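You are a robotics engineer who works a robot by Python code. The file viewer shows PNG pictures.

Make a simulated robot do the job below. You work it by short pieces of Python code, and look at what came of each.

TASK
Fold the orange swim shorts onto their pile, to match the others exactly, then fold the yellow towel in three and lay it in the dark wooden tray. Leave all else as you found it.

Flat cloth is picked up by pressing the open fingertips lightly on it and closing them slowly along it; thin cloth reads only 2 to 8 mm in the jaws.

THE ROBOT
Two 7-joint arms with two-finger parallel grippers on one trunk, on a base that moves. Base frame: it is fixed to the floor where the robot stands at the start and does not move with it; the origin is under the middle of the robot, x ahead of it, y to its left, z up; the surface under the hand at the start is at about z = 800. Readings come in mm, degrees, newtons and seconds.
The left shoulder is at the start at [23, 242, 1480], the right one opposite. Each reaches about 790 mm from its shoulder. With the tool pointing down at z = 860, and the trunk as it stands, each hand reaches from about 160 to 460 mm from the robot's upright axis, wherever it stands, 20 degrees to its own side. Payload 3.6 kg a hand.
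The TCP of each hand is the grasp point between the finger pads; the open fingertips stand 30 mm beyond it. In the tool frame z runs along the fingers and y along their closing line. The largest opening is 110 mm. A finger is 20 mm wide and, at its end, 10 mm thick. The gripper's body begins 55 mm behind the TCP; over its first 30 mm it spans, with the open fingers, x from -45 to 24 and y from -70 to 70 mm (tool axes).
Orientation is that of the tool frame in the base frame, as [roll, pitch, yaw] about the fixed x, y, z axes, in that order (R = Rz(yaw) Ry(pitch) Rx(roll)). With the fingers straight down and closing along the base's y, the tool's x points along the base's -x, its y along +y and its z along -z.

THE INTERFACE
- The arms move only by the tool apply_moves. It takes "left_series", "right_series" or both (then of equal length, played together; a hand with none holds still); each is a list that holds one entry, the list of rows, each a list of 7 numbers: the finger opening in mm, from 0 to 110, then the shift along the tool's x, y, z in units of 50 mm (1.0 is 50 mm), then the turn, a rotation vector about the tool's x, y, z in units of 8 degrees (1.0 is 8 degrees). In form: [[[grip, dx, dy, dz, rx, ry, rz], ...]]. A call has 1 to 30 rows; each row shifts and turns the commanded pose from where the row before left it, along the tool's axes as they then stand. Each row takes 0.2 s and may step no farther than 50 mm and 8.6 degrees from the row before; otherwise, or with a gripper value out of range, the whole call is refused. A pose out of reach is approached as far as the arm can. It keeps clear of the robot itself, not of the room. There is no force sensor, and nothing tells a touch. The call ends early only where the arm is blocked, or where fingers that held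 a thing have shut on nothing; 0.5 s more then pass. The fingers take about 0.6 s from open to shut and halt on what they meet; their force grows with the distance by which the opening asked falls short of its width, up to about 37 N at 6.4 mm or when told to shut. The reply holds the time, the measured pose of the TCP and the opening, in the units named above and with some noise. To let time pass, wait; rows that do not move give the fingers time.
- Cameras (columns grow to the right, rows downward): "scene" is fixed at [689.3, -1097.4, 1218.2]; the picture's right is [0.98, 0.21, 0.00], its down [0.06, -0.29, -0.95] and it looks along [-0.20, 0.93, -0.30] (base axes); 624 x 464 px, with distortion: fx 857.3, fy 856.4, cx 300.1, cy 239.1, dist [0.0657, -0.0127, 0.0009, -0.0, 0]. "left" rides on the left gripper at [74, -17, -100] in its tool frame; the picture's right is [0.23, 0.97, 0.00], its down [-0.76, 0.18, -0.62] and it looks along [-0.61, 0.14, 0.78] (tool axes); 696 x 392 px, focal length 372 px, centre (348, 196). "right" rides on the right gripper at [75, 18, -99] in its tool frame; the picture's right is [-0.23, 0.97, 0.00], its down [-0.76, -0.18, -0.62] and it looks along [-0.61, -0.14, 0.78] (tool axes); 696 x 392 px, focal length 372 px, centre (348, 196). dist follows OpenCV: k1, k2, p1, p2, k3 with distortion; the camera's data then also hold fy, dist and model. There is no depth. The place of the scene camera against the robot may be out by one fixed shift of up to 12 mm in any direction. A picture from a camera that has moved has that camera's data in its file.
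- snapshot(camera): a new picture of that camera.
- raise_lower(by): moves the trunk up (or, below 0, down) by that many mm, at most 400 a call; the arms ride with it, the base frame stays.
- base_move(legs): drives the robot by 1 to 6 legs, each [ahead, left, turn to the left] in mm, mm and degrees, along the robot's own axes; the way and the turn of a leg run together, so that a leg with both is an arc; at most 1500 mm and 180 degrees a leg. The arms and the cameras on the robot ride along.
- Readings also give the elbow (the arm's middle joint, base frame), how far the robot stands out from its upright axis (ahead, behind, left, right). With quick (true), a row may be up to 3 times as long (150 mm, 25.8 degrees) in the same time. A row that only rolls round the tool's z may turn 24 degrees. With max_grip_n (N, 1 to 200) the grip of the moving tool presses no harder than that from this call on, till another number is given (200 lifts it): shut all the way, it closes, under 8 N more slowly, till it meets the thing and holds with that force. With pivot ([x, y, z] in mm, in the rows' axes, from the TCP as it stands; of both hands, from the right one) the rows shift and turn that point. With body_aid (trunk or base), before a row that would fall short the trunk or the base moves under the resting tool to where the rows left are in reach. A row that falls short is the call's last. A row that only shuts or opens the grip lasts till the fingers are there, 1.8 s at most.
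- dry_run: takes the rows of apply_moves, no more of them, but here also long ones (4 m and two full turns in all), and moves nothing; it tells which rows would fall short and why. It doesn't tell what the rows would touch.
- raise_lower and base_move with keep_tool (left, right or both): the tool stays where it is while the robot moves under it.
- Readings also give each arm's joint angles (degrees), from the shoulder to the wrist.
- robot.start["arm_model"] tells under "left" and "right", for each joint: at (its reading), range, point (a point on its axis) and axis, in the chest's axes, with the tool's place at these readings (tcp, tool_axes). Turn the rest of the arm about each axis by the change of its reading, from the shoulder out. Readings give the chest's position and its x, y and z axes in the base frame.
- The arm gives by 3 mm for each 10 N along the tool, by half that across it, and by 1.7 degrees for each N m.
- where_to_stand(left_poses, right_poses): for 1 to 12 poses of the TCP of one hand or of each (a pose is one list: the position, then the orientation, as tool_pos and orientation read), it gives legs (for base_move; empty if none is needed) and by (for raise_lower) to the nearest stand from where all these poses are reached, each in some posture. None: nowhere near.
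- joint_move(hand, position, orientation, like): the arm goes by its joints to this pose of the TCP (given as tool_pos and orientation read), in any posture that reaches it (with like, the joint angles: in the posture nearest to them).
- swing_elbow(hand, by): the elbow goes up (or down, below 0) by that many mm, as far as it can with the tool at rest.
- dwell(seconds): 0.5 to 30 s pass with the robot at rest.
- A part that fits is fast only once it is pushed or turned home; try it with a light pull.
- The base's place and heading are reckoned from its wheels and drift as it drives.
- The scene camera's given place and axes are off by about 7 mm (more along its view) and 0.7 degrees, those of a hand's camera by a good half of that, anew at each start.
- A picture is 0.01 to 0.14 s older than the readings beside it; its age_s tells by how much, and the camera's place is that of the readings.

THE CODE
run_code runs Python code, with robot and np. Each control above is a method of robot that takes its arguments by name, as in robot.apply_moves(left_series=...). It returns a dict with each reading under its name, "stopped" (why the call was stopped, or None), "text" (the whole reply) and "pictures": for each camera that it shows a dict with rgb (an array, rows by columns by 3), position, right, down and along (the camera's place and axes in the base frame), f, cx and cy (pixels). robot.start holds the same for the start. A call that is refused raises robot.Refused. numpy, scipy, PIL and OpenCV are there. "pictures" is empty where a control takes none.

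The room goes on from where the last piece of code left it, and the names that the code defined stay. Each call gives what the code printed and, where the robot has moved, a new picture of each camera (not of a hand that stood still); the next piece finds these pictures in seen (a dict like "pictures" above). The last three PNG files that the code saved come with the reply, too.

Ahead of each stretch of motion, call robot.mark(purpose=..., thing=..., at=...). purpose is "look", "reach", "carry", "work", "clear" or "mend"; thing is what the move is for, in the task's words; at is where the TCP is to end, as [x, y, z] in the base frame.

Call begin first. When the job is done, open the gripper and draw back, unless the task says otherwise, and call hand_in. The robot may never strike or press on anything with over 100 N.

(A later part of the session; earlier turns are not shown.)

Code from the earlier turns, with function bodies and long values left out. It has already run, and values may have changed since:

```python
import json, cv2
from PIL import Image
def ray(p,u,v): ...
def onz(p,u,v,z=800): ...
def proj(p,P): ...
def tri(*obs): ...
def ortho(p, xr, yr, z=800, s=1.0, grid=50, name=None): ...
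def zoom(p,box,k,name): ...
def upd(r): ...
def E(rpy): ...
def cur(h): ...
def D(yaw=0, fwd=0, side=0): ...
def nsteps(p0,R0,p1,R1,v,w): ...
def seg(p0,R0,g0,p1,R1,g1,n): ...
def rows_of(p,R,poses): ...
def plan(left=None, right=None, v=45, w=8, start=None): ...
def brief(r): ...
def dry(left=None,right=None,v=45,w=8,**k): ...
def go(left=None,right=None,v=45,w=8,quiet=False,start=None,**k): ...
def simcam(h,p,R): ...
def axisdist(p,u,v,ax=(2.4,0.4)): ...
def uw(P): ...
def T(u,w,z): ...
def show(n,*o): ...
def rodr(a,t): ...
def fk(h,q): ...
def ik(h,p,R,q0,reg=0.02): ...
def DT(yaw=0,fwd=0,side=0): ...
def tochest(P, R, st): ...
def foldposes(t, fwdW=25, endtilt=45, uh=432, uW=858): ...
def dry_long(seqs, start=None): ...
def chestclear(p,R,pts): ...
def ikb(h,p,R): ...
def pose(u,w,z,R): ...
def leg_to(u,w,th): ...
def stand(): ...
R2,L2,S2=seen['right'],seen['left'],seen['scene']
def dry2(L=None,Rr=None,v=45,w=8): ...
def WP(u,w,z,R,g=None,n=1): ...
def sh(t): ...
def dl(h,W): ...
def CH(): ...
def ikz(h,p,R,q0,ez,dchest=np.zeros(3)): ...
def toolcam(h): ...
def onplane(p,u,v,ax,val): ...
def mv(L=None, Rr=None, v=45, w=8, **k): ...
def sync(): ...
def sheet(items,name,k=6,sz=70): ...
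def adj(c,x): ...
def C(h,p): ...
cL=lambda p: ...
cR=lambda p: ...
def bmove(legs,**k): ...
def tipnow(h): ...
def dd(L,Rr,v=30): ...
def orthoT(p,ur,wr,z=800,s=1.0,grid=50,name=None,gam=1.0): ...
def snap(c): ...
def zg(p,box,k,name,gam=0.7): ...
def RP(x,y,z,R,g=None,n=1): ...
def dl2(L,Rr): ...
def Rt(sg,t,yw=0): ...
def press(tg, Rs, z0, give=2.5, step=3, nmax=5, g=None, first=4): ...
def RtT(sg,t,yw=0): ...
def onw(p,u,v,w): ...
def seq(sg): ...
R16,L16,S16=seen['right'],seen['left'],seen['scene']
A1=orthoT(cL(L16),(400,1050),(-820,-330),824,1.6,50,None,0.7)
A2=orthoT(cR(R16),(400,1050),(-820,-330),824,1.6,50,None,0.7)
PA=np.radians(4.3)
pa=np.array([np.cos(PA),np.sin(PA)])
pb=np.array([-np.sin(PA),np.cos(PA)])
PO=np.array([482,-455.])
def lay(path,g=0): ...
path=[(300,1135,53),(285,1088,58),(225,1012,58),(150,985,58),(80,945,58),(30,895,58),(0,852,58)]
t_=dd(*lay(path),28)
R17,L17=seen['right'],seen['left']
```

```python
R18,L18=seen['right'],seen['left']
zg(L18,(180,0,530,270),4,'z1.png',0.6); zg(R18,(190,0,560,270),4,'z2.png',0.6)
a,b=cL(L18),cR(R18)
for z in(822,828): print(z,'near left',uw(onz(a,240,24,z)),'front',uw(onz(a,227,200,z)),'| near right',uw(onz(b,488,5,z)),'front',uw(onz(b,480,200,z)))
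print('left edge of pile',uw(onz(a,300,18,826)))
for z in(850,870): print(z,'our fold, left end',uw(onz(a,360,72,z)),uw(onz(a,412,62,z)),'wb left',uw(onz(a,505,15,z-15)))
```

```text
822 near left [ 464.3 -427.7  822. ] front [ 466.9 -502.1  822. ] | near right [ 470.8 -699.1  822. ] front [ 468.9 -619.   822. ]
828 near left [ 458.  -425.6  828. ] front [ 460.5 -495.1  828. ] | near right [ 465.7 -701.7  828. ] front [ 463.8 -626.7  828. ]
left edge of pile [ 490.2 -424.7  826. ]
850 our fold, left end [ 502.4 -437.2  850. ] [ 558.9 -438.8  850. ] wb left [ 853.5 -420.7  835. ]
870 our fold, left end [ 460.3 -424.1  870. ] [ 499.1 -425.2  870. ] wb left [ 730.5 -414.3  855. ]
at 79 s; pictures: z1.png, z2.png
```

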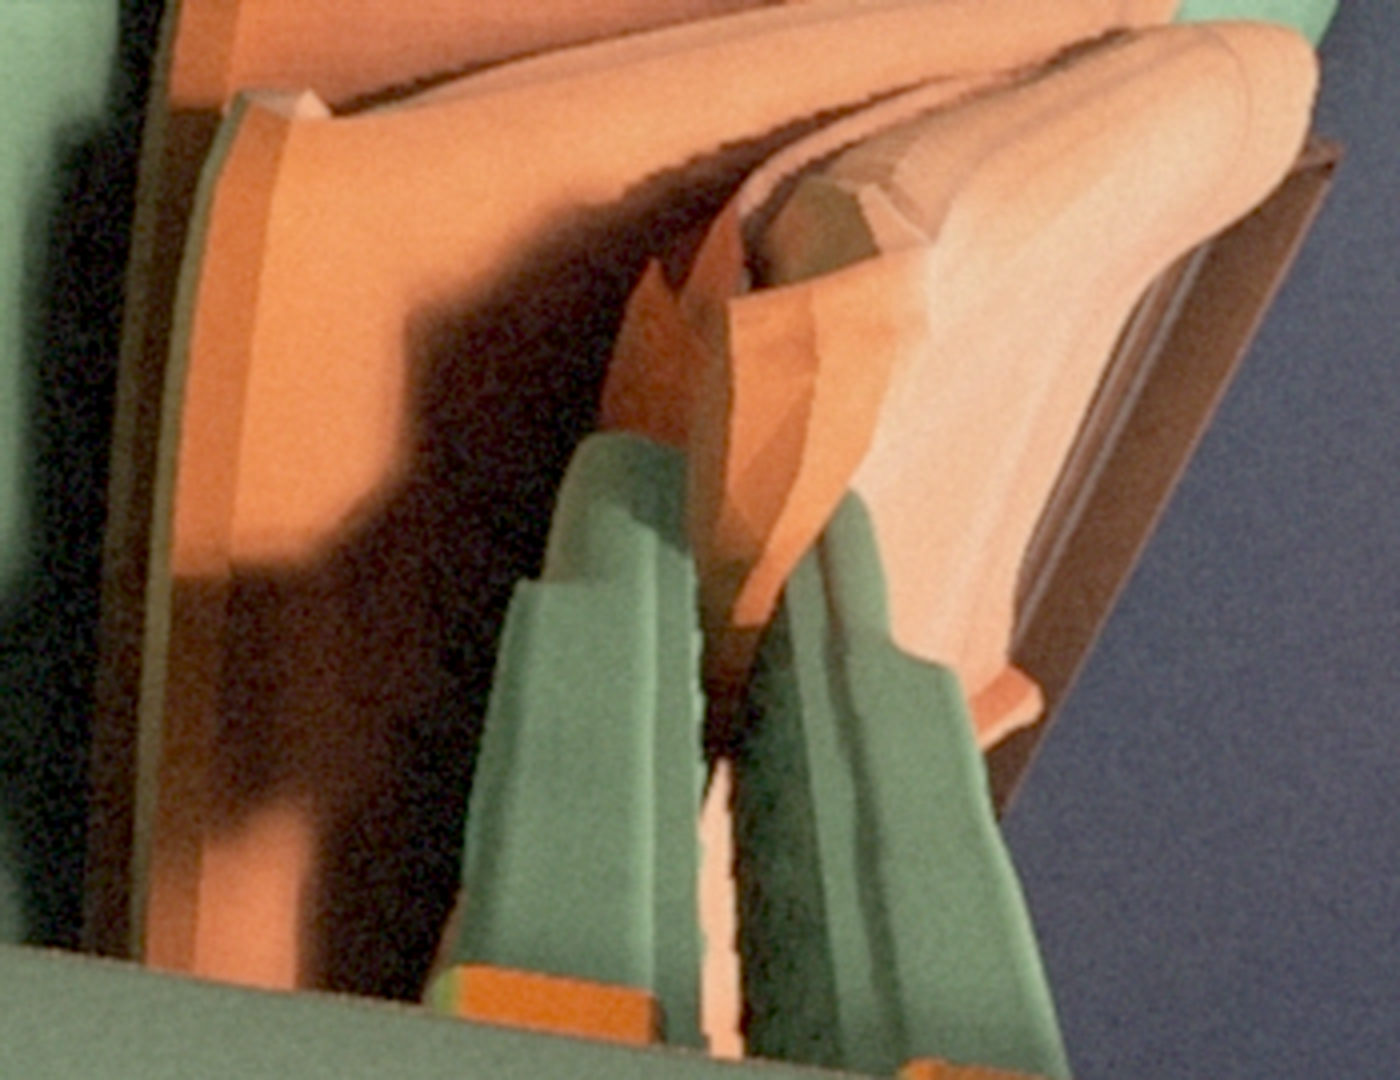

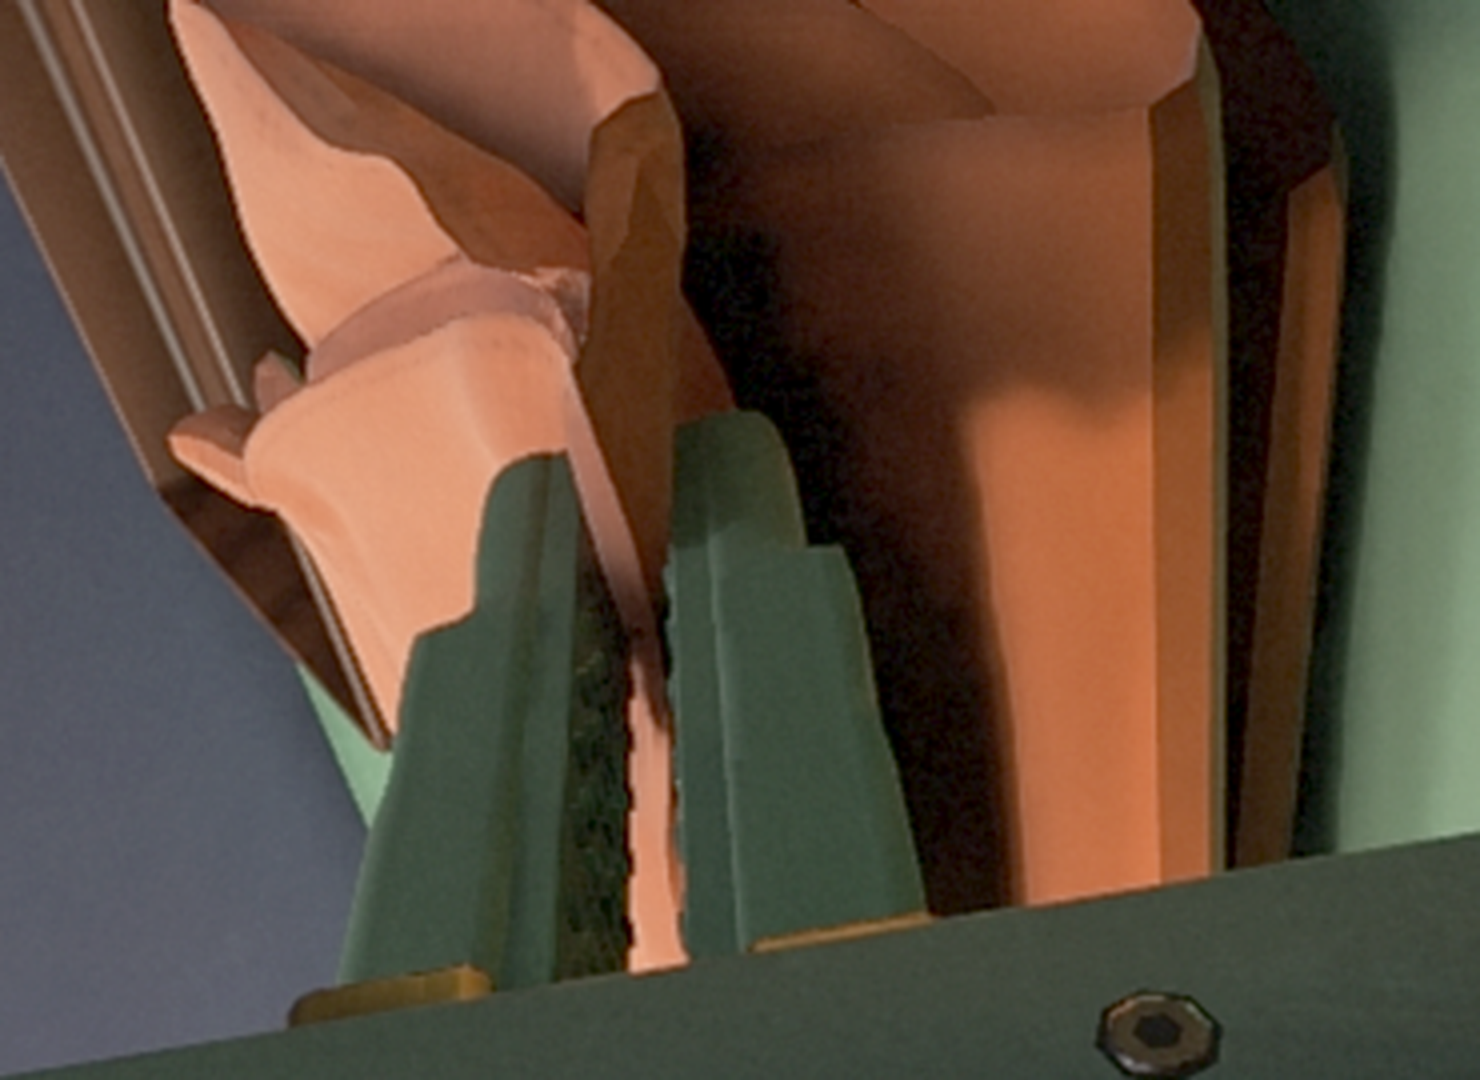

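```python
RLf,RRf=RtT(1,58,4.3),RtT(-1,58,4.3); tz=uw(RLf.apply([0,0,1000]))/1000; up=np.array([-tz[2],0,tz[0]])
def tw(p,R,g,n): return WP(p[0],p[1],p[2],R,g,n)
pl_=np.array([485,-455,849.]); pr_=np.array([495,-659,848.])
r=mv([tw(pl_,RLf,0,2)],[tw(pr_,RRf,0,2)])
L=[tw(pl_+8*up,RLf,28,3),tw(pl_+10*up-58*tz,RLf,34,4),WP(450,-455,950,RtT(1,35,4.3),70)]
Rr=[tw(pr_+8*up,RRf,28,3),tw(pr_+10*up-58*tz,RRf,34,4),WP(462,-665,950,RtT(-1,35,4.3),70)]
t_=dd(L,Rr); print(t_)
if 'every row' in t_:
    robot.mark(purpose='clear',thing='orange swim shorts',at=list(T(440,-455,975).round()))
    r=mv(L,Rr,v=30)
```

```text
t 80.3 stopped None
  left tip uw [ 483.8 -456.3  849. ] err [-1.1 -1.3  0. ] 0.1 gap 6.2 elbow [ 203. -197.  947.] q [  38.   31.  -74.  122.   13. -103.   19.]
  right tip uw [ 493.  -658.4  847.4] err [-2.   0.4 -0.6] 0.3 gap 6.5 elbow [ 313. -961.  997.] q [  55.   34.  -93.  123.   22. -109.   37.]
10 every row is in reach
t 84.1 stopped None
  left tip uw [ 449.1 -456.2  950.4] err [-0.7 -1.2  0.5] 0.6 gap 70.2 elbow [ 313. -180. 1088.] q [  76.   33.  -81.  134.   86. -129.   47.]
  right tip uw [ 460.3 -664.8  949.9] err [-1.6  0.1 -0.1] 0.5 gap 69.4 elbow [ 337. -940. 1011.] q [  58.   29.  -63.  135.   88. -148.   45.]
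at 84 s; pictures: scene, right, left
```

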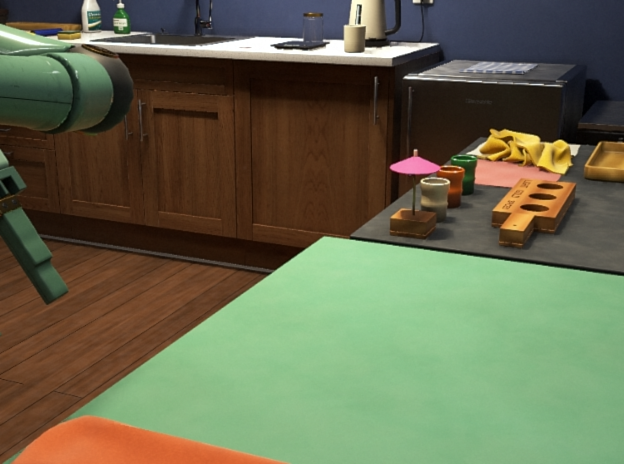

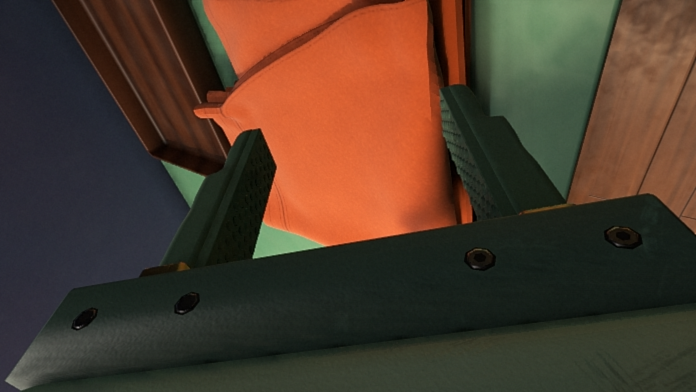

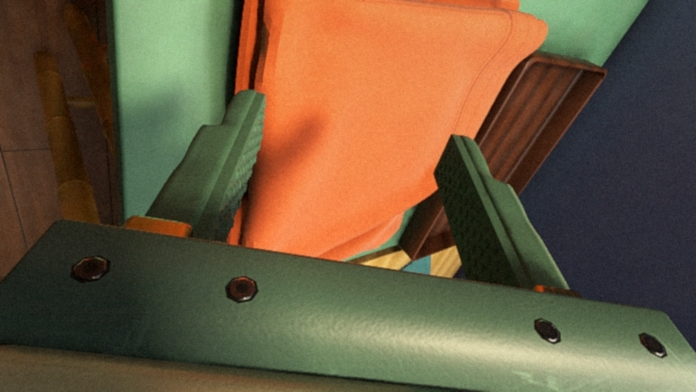

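```python
R19,L19=seen['right'],seen['left']
A1=orthoT(cL(L19),(400,800),(-780,-350),842,2,50,None,0.7); A2=orthoT(cR(R19),(400,800),(-780,-350),842,2,50,None,0.7)
Image.fromarray(np.hstack([A1,A2])).save('o_l.png')
zg(L19,(200,0,620,280),3.5,'z1.png',0.8); zg(R19,(160,0,500,270),4,'z2.png',0.7)
```

```text
at 84 s; pictures: o_l.png, z1.png, z2.png
```

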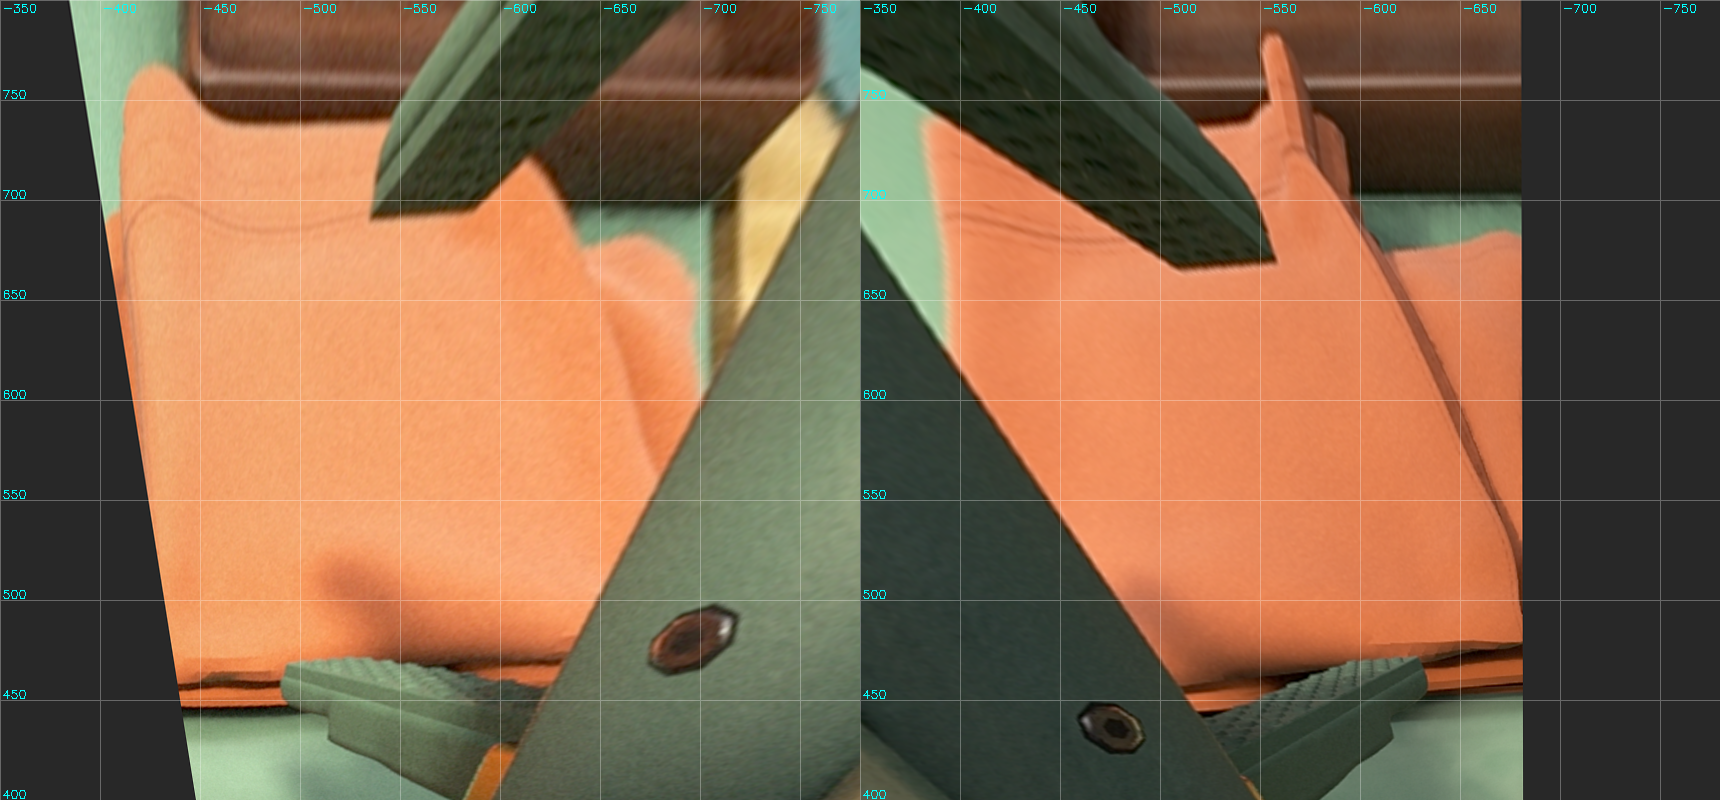

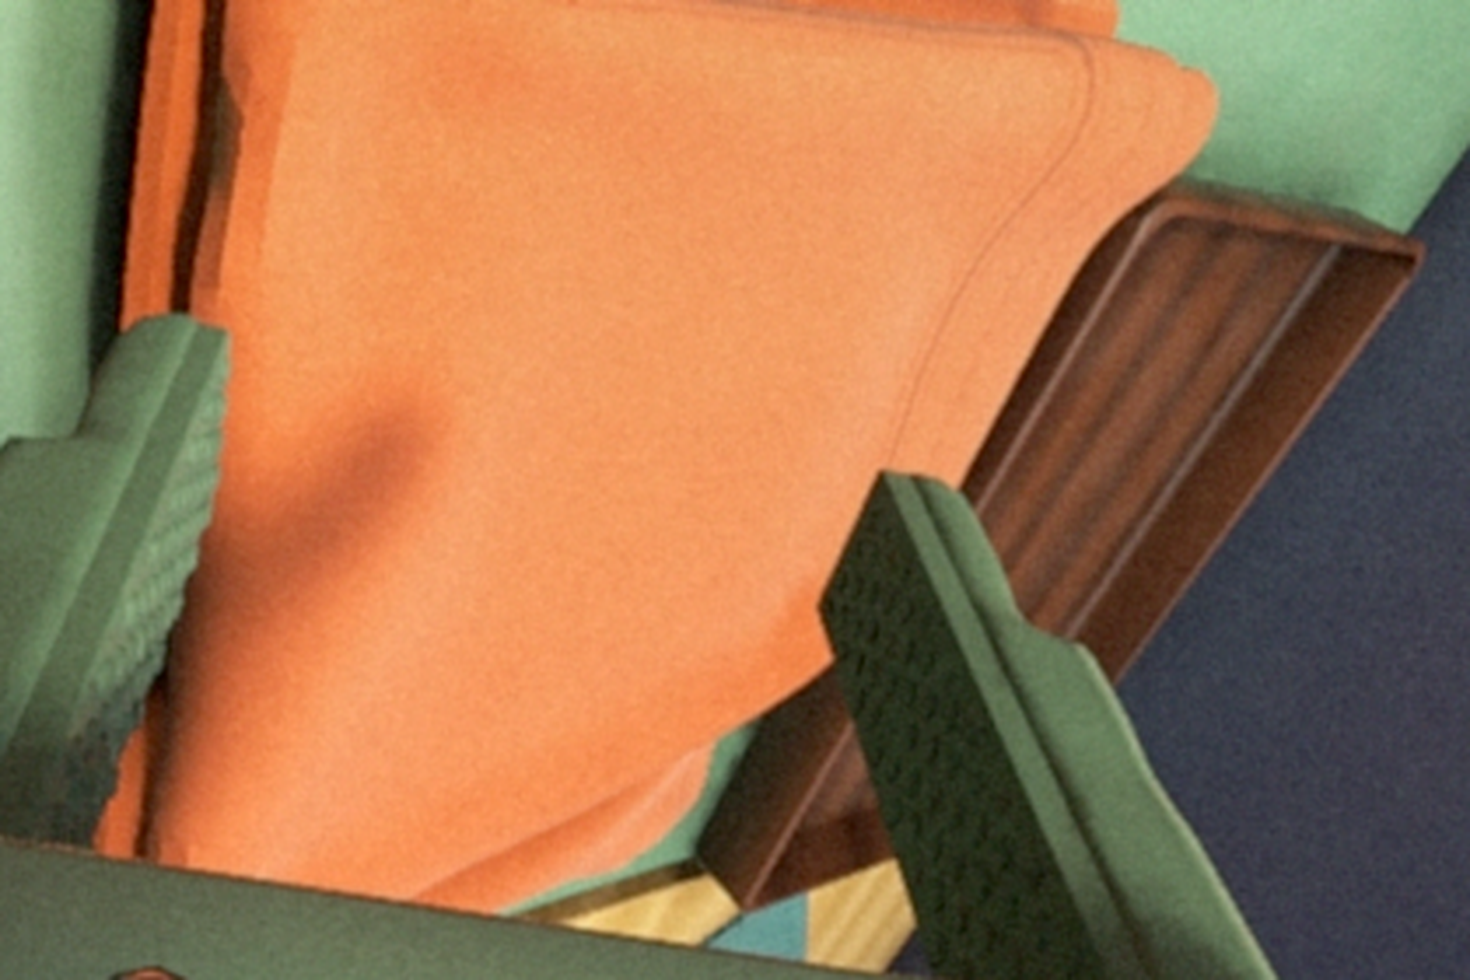

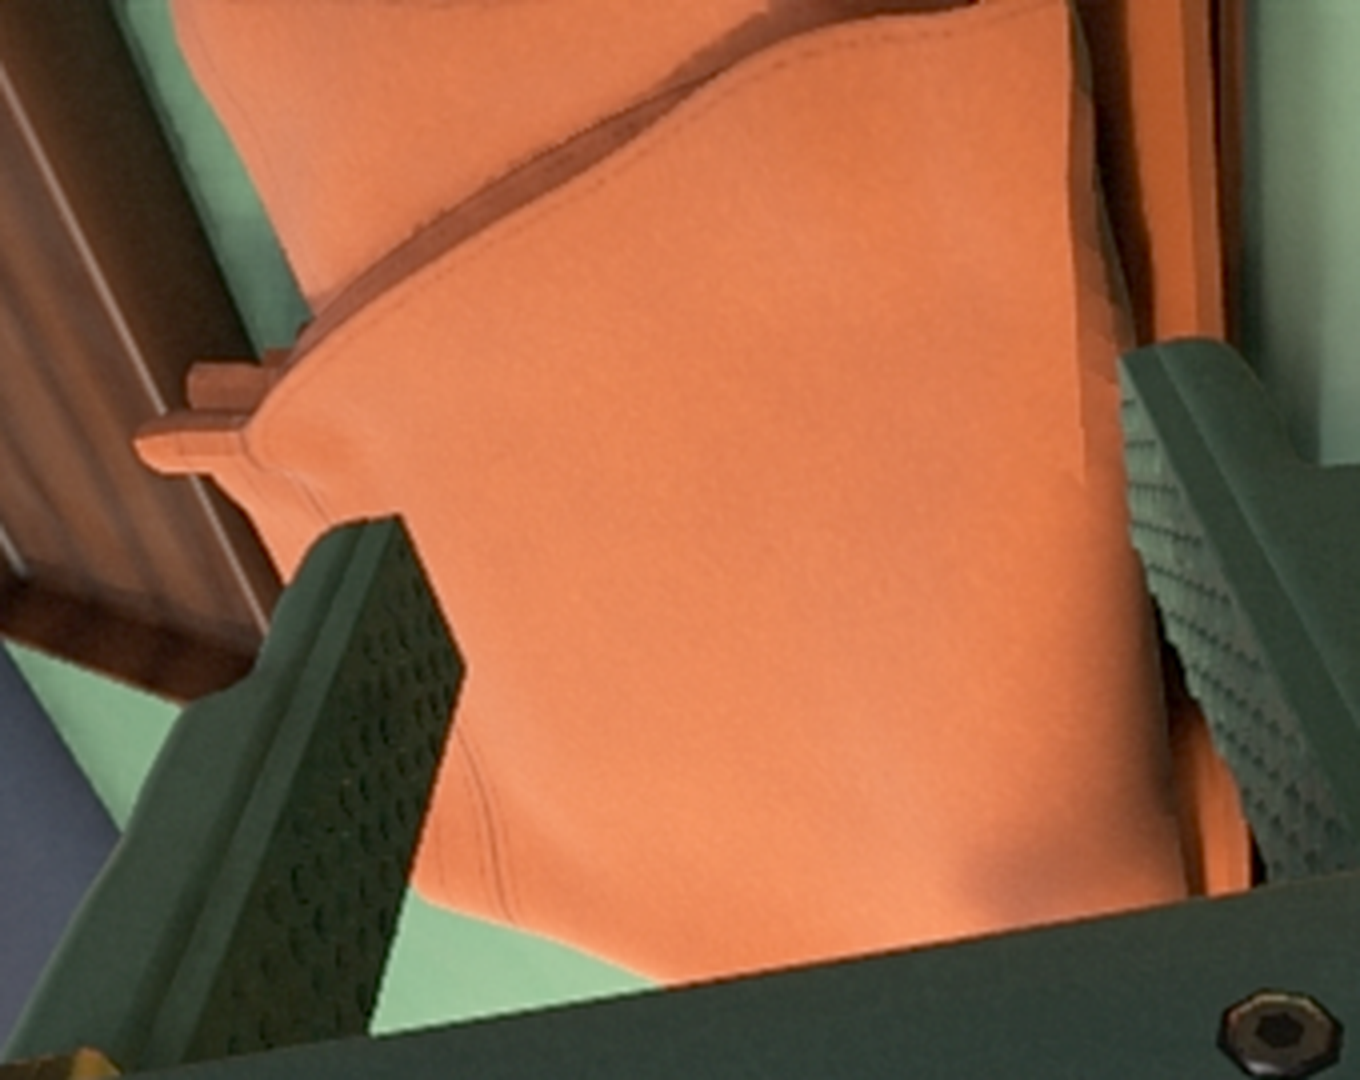

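```python
show('curl tip',(cR(R19),194,110.5),(cL(L18),440,175)); show('curl tip',(cR(R18),232,110),(cL(L18),440,175)); show('curl tip',(cR(R19),194,110.5),(cR(R18),232,110))
show('lower wb corner',(cR(R19),207,96),(cR(R18),255,92))
show('wb left top',(cL(L19),547,28),(cL(L18),509,15))
show('tray far left',(cL(L19),605,70),(cL(L18),515,38)); show('tray far left',(cL(L19),605,70),(cR(R19),152,154)); show('tray far left',(cL(L16),444,12),(cR(R19),152,154))
for z in(840,850): print(z,'tray near left',uw(onz(cL(L19),532,57,z)),'near right',uw(onz(cL(L19),413,260,z)),'far left',uw(onz(cL(L19),605,70,z)))
```

```text
curl tip [ 605.4 -718.4  862.9] [0.8, 0.8] uw [ 741.5 -576.8  862.9]
curl tip [ 607.  -719.3  862.7] [0.7, 0.7] uw [ 743.3 -577.4  862.7]
curl tip [ 605.3 -719.1  862.2] [0.5, 0.5] uw [ 741.6 -577.5  862.2]
lower wb corner [ 625.1 -721.   829.6] [1.0, 1.0] uw [ 761.3 -575.3  829.6]
wb left top [ 625.6 -556.4  858.5] [1.0, 1.0] uw [ 727.6 -414.2  858.5]
tray far left [ 863.3 -642.4  841.3] [0.5, 0.5] uw [ 978.  -448.9  841.3]
tray far left [ 855.6 -639.5  844.8] [0.7, 0.7] uw [ 969.9 -447.6  844.8]
tray far left [ 872.7 -638.7  844.1] [5.0, 5.0] uw [ 986.4 -443.3  844.1]
840 tray near left [ 768.  -446.8  840. ] near right [ 764. -763.  840.] far left [ 982.1 -448.7  840. ]
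850 tray near left [ 747.8 -444.2  850. ] near right [ 744.  -744.9  850. ] far left [ 951.5 -446.1  850. ]
at 84 s; pictures: none, as the robot has not moved
```

```python
Ss=[snap('scene') for i in range(4)]
S20=dict(Ss[0]); S20['rgb']=np.mean([x['rgb'] for x in Ss],0).astype(np.uint8)
zg(S20,(455,115,600,195),10,'z1.png',0.8)
_=orthoT(cL(L2),(380,1000),(280,1300),798,1.4,50,'o_l.png')
for n,u,v in(('table far-left corner',480,137),('white L',466,153),('white R',580,145),('pink near R',561,175),('pink near L',474,184),('towel R',565,173),('towel L',479,150),('towel top',491,129)): print(n,uw(onz(S20,u,v,805)))
```

```text
table far-left corner [ 427.2 1268.9  805. ]
white L [ 443.2 1053.8  805. ]
white R [ 674.6 1258.9  805. ]
pink near R [679.6 907.9 805. ]
pink near L [532.1 756.2 805. ]
towel R [684.5 930.4 805. ]
towel L [ 463.1 1101.1  805. ]
towel top [ 427.9 1396.6  805. ]
at 84 s; pictures: z1.png, o_l.png
```

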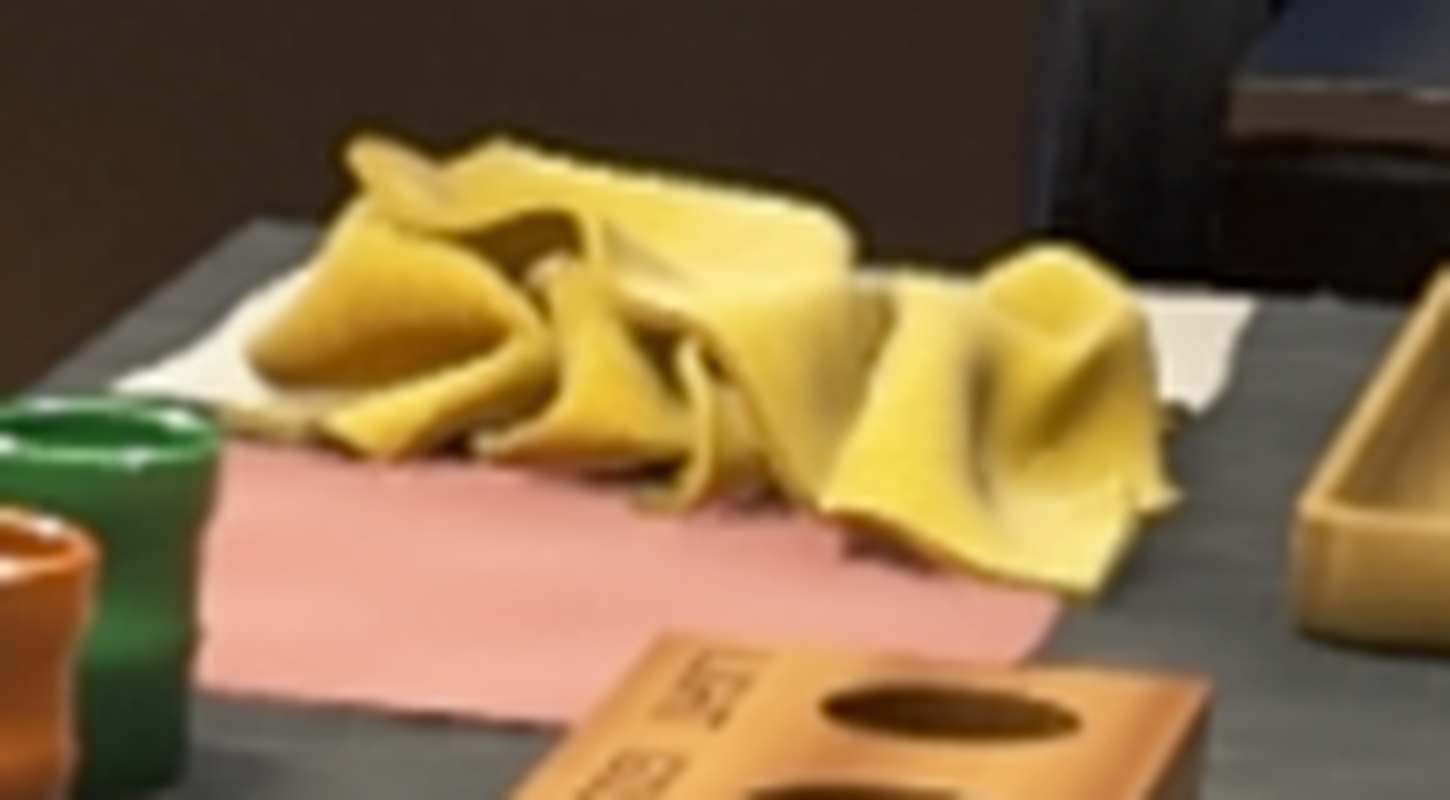

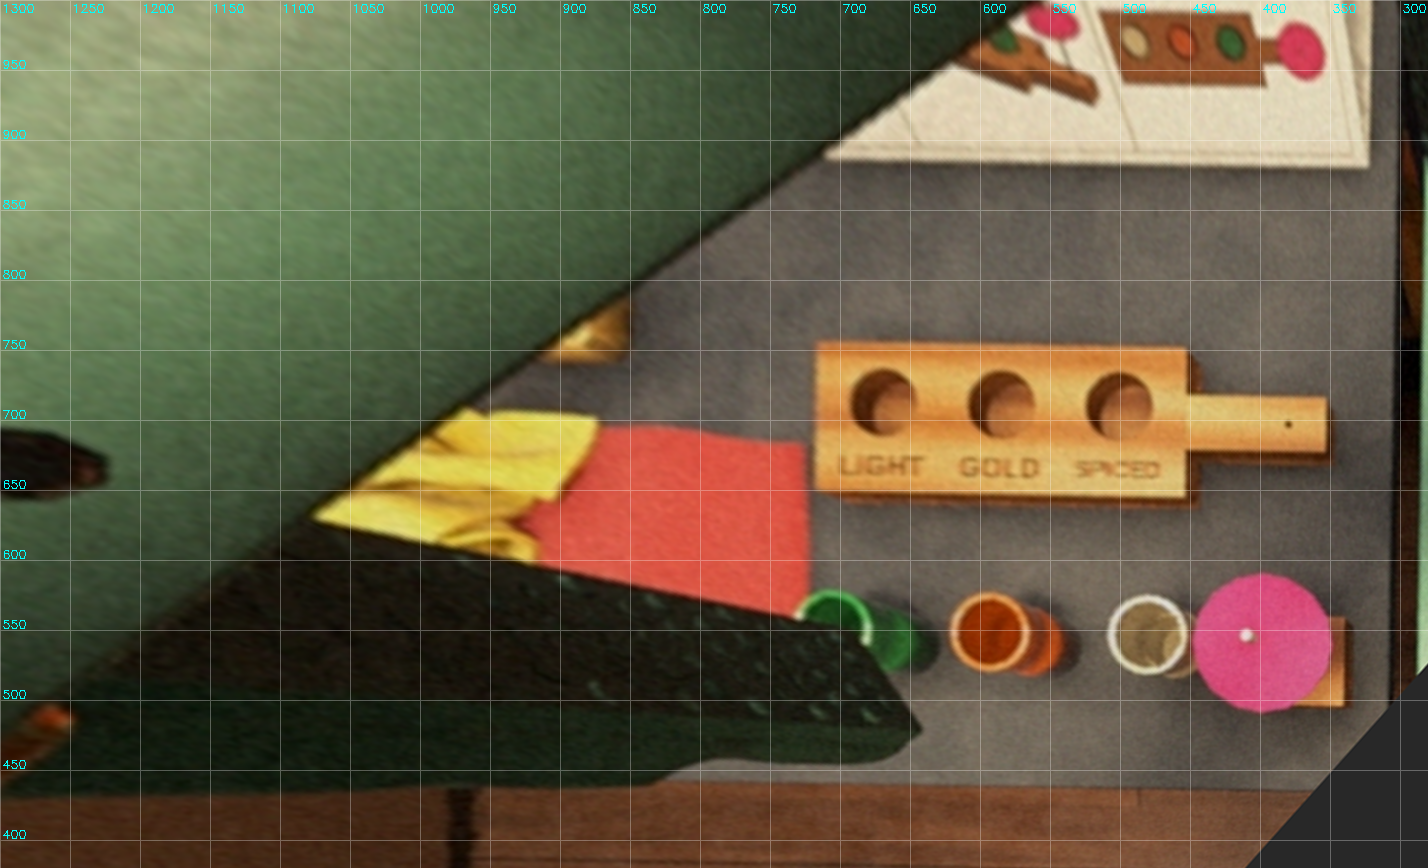

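```python
for z,f in((1120,0),(1120,6),(1080,0),(1080,8)):
    L=[RP(410,150,z,D(0,f),80)]; Rr=[RP(410,-130,z,D(0,f),80)]
    t_=dd(L,Rr,45); print(z,f,t_[:250])
    if 'every row' in t_: break
if 'every row' in t_:
    robot.mark(purpose='reach',thing='yellow towel',at=list(T(680,900,850).round()))
    r=mv(L,Rr)
```

```text
1120 0 12 every row is in reach
t 87.0 stopped None
  left tip uw [ 408.2 -414.5 1120.5] err [-0.1 -0.6  0.5] 0.3 gap 79.4 elbow [ 294. -154. 1289.] q [ 121.   39.  -88.  113.  155. -122.  118.]
  right tip uw [ 428.6 -693.1 1119.3] err [-0.7 -0.1 -0.7] 0.4 gap 78.6 elbow [ 364. -969. 1283.] q [ 119.   36.  -85.  112.  155. -123.  121.]
at 87 s; pictures: scene, right, left
```

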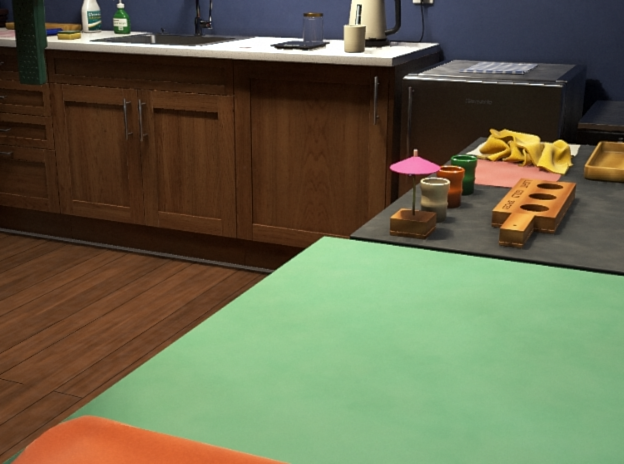

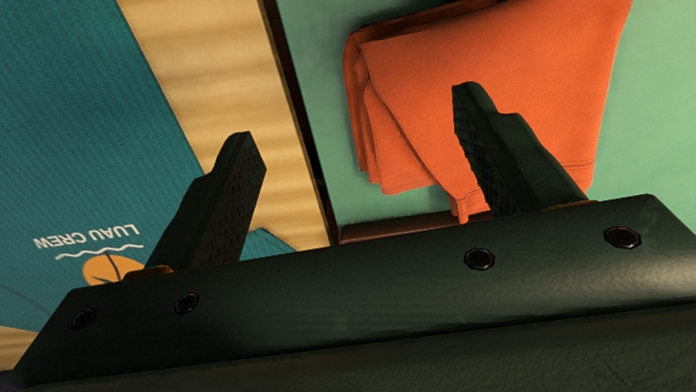

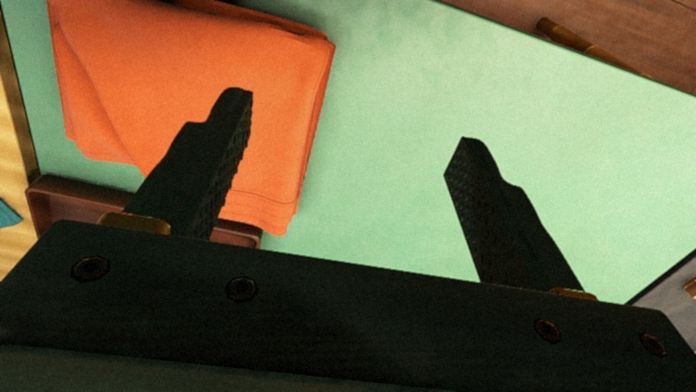

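```python
R21,L21=seen['right'],seen['left']
A1=orthoT(cL(L21),(420,800),(-760,-360),835,2.1,50,None,0.8); A2=orthoT(cR(R21),(420,800),(-760,-360),835,2.1,50,None,0.7)
pile={'nl':(455,-424),'nr':(470,-698),'hr':(671,-694),'wr':(728,-589),'wl':(717,-402)}
for A_ in(A1,A2):
    for k,(u,w) in pile.items(): cv2.circle(A_,(int((-360-w)*2.1),int((800-u)*2.1)),4,(0,0,255),-1)
Image.fromarray(np.hstack([A1,A2])).save('o_l.png')
zg(R21,(320,0,650,240),4,'z2.png',0.7)
```

```text
at 87 s; pictures: o_l.png, z2.png
```

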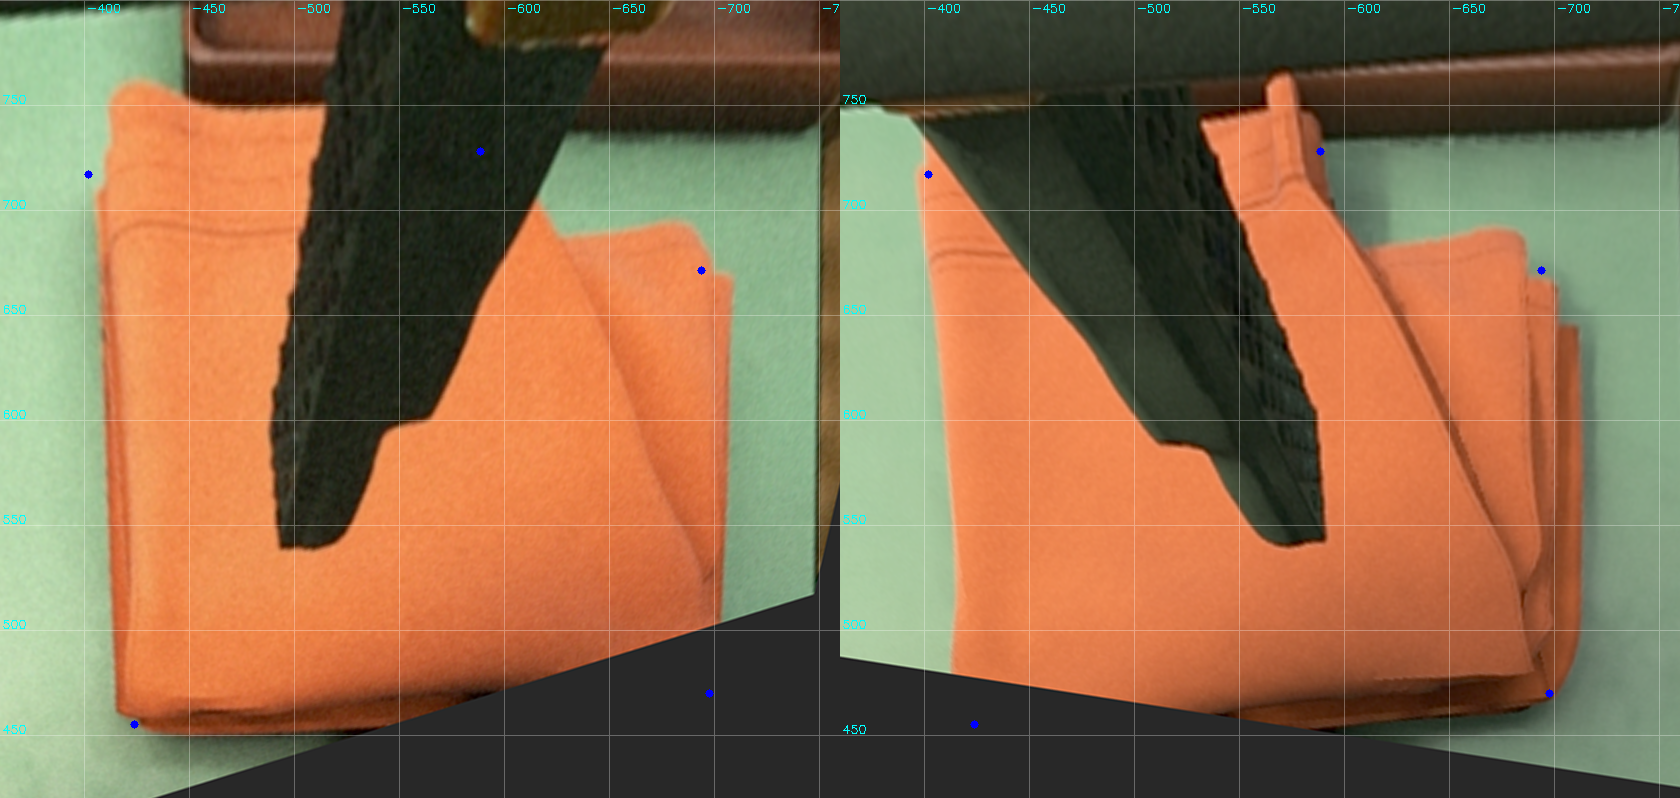

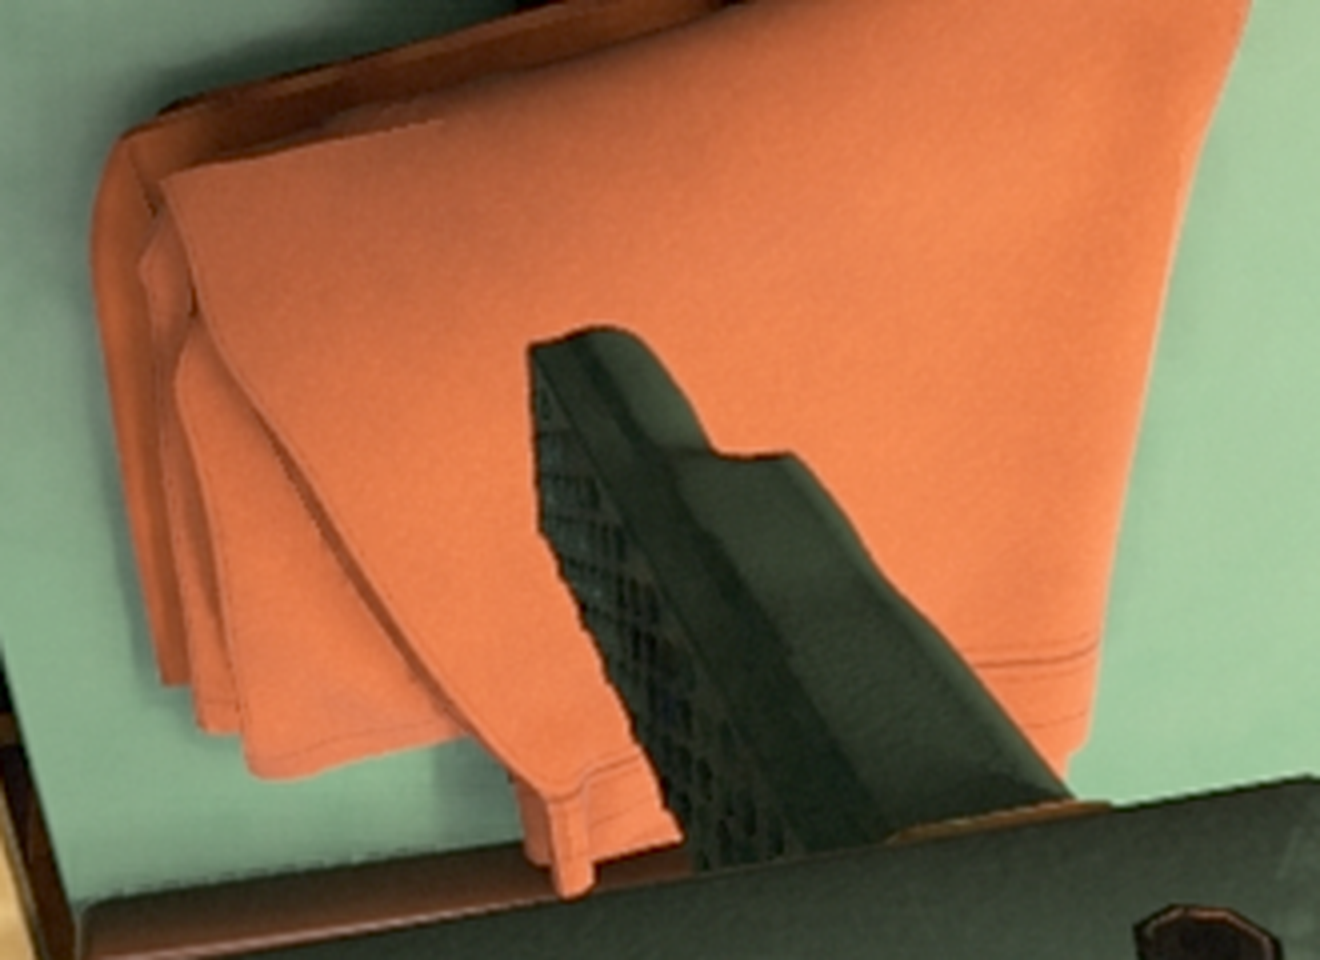

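```python
robot.mark(purpose='reach',thing='yellow towel',at=list(T(680,900,850).round()))
l=leg_to(105,990,0); print(l)
r=bmove([[l[0]/2,l[1]/2,l[2]/2]]*2)
```

```text
[153.5, 1579.8, -4.3]
  left tip uw [ 475.1 1179.5 1120.5] [180.0, -0.3, 170.3] gap 79.4 elbow [ 369. 1443. 1289.] q [ 121.   39.  -88.  113.  155. -122.  118.]
  right tip uw [ 487.1  900.8 1119.6] [180.0, -0.3, 170.7] gap 78.6 elbow [ 415.  626. 1283.] q [ 119.   36.  -85.  112.  155. -123.  121.]
t 96.1 stopped None stand (array([  71.7, 1016.1]), 2.5) chest [336.0, 969.0, 1190.0] [470.0, 300.0, 480.0, 460.0]
at 96 s; pictures: scene, right, left
```

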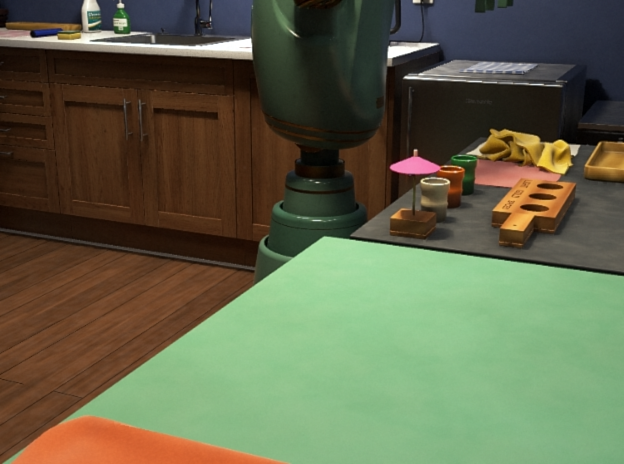

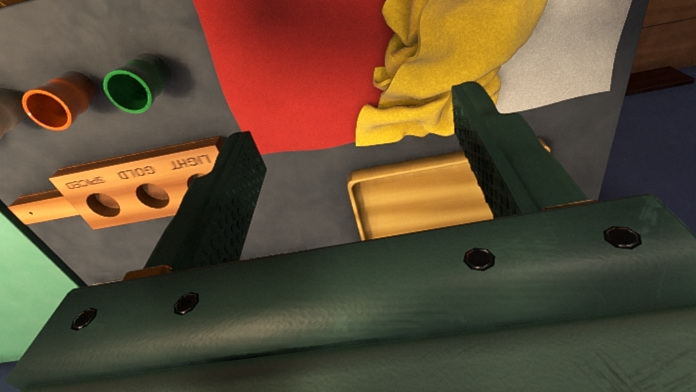

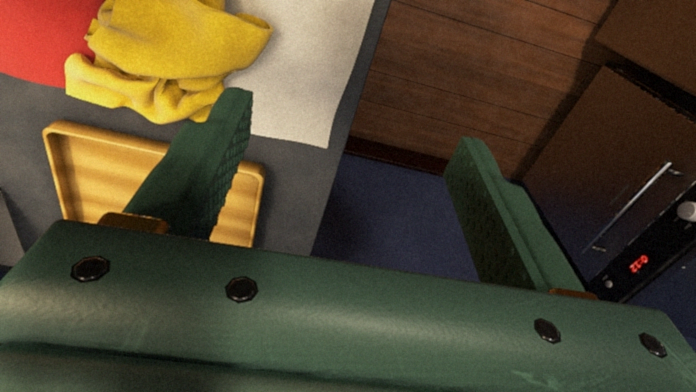

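```python
R22,L22,S22=seen['right'],seen['left'],seen['scene']
zg(R22,(330,0,570,170),6,'z1.png',0.8); zg(L22,(50,0,290,150),6,'z2.png',1.0)
A1=orthoT(cL(L22),(420,800),(800,1250),815,1.9,50,None,1); A2=orthoT(cR(R22),(420,800),(800,1250),815,1.9,50,None,0.8)
Image.fromarray(np.hstack([A1,A2])).save('o_l.png')
```

```text
at 96 s; pictures: z1.png, z2.png, o_l.png
```

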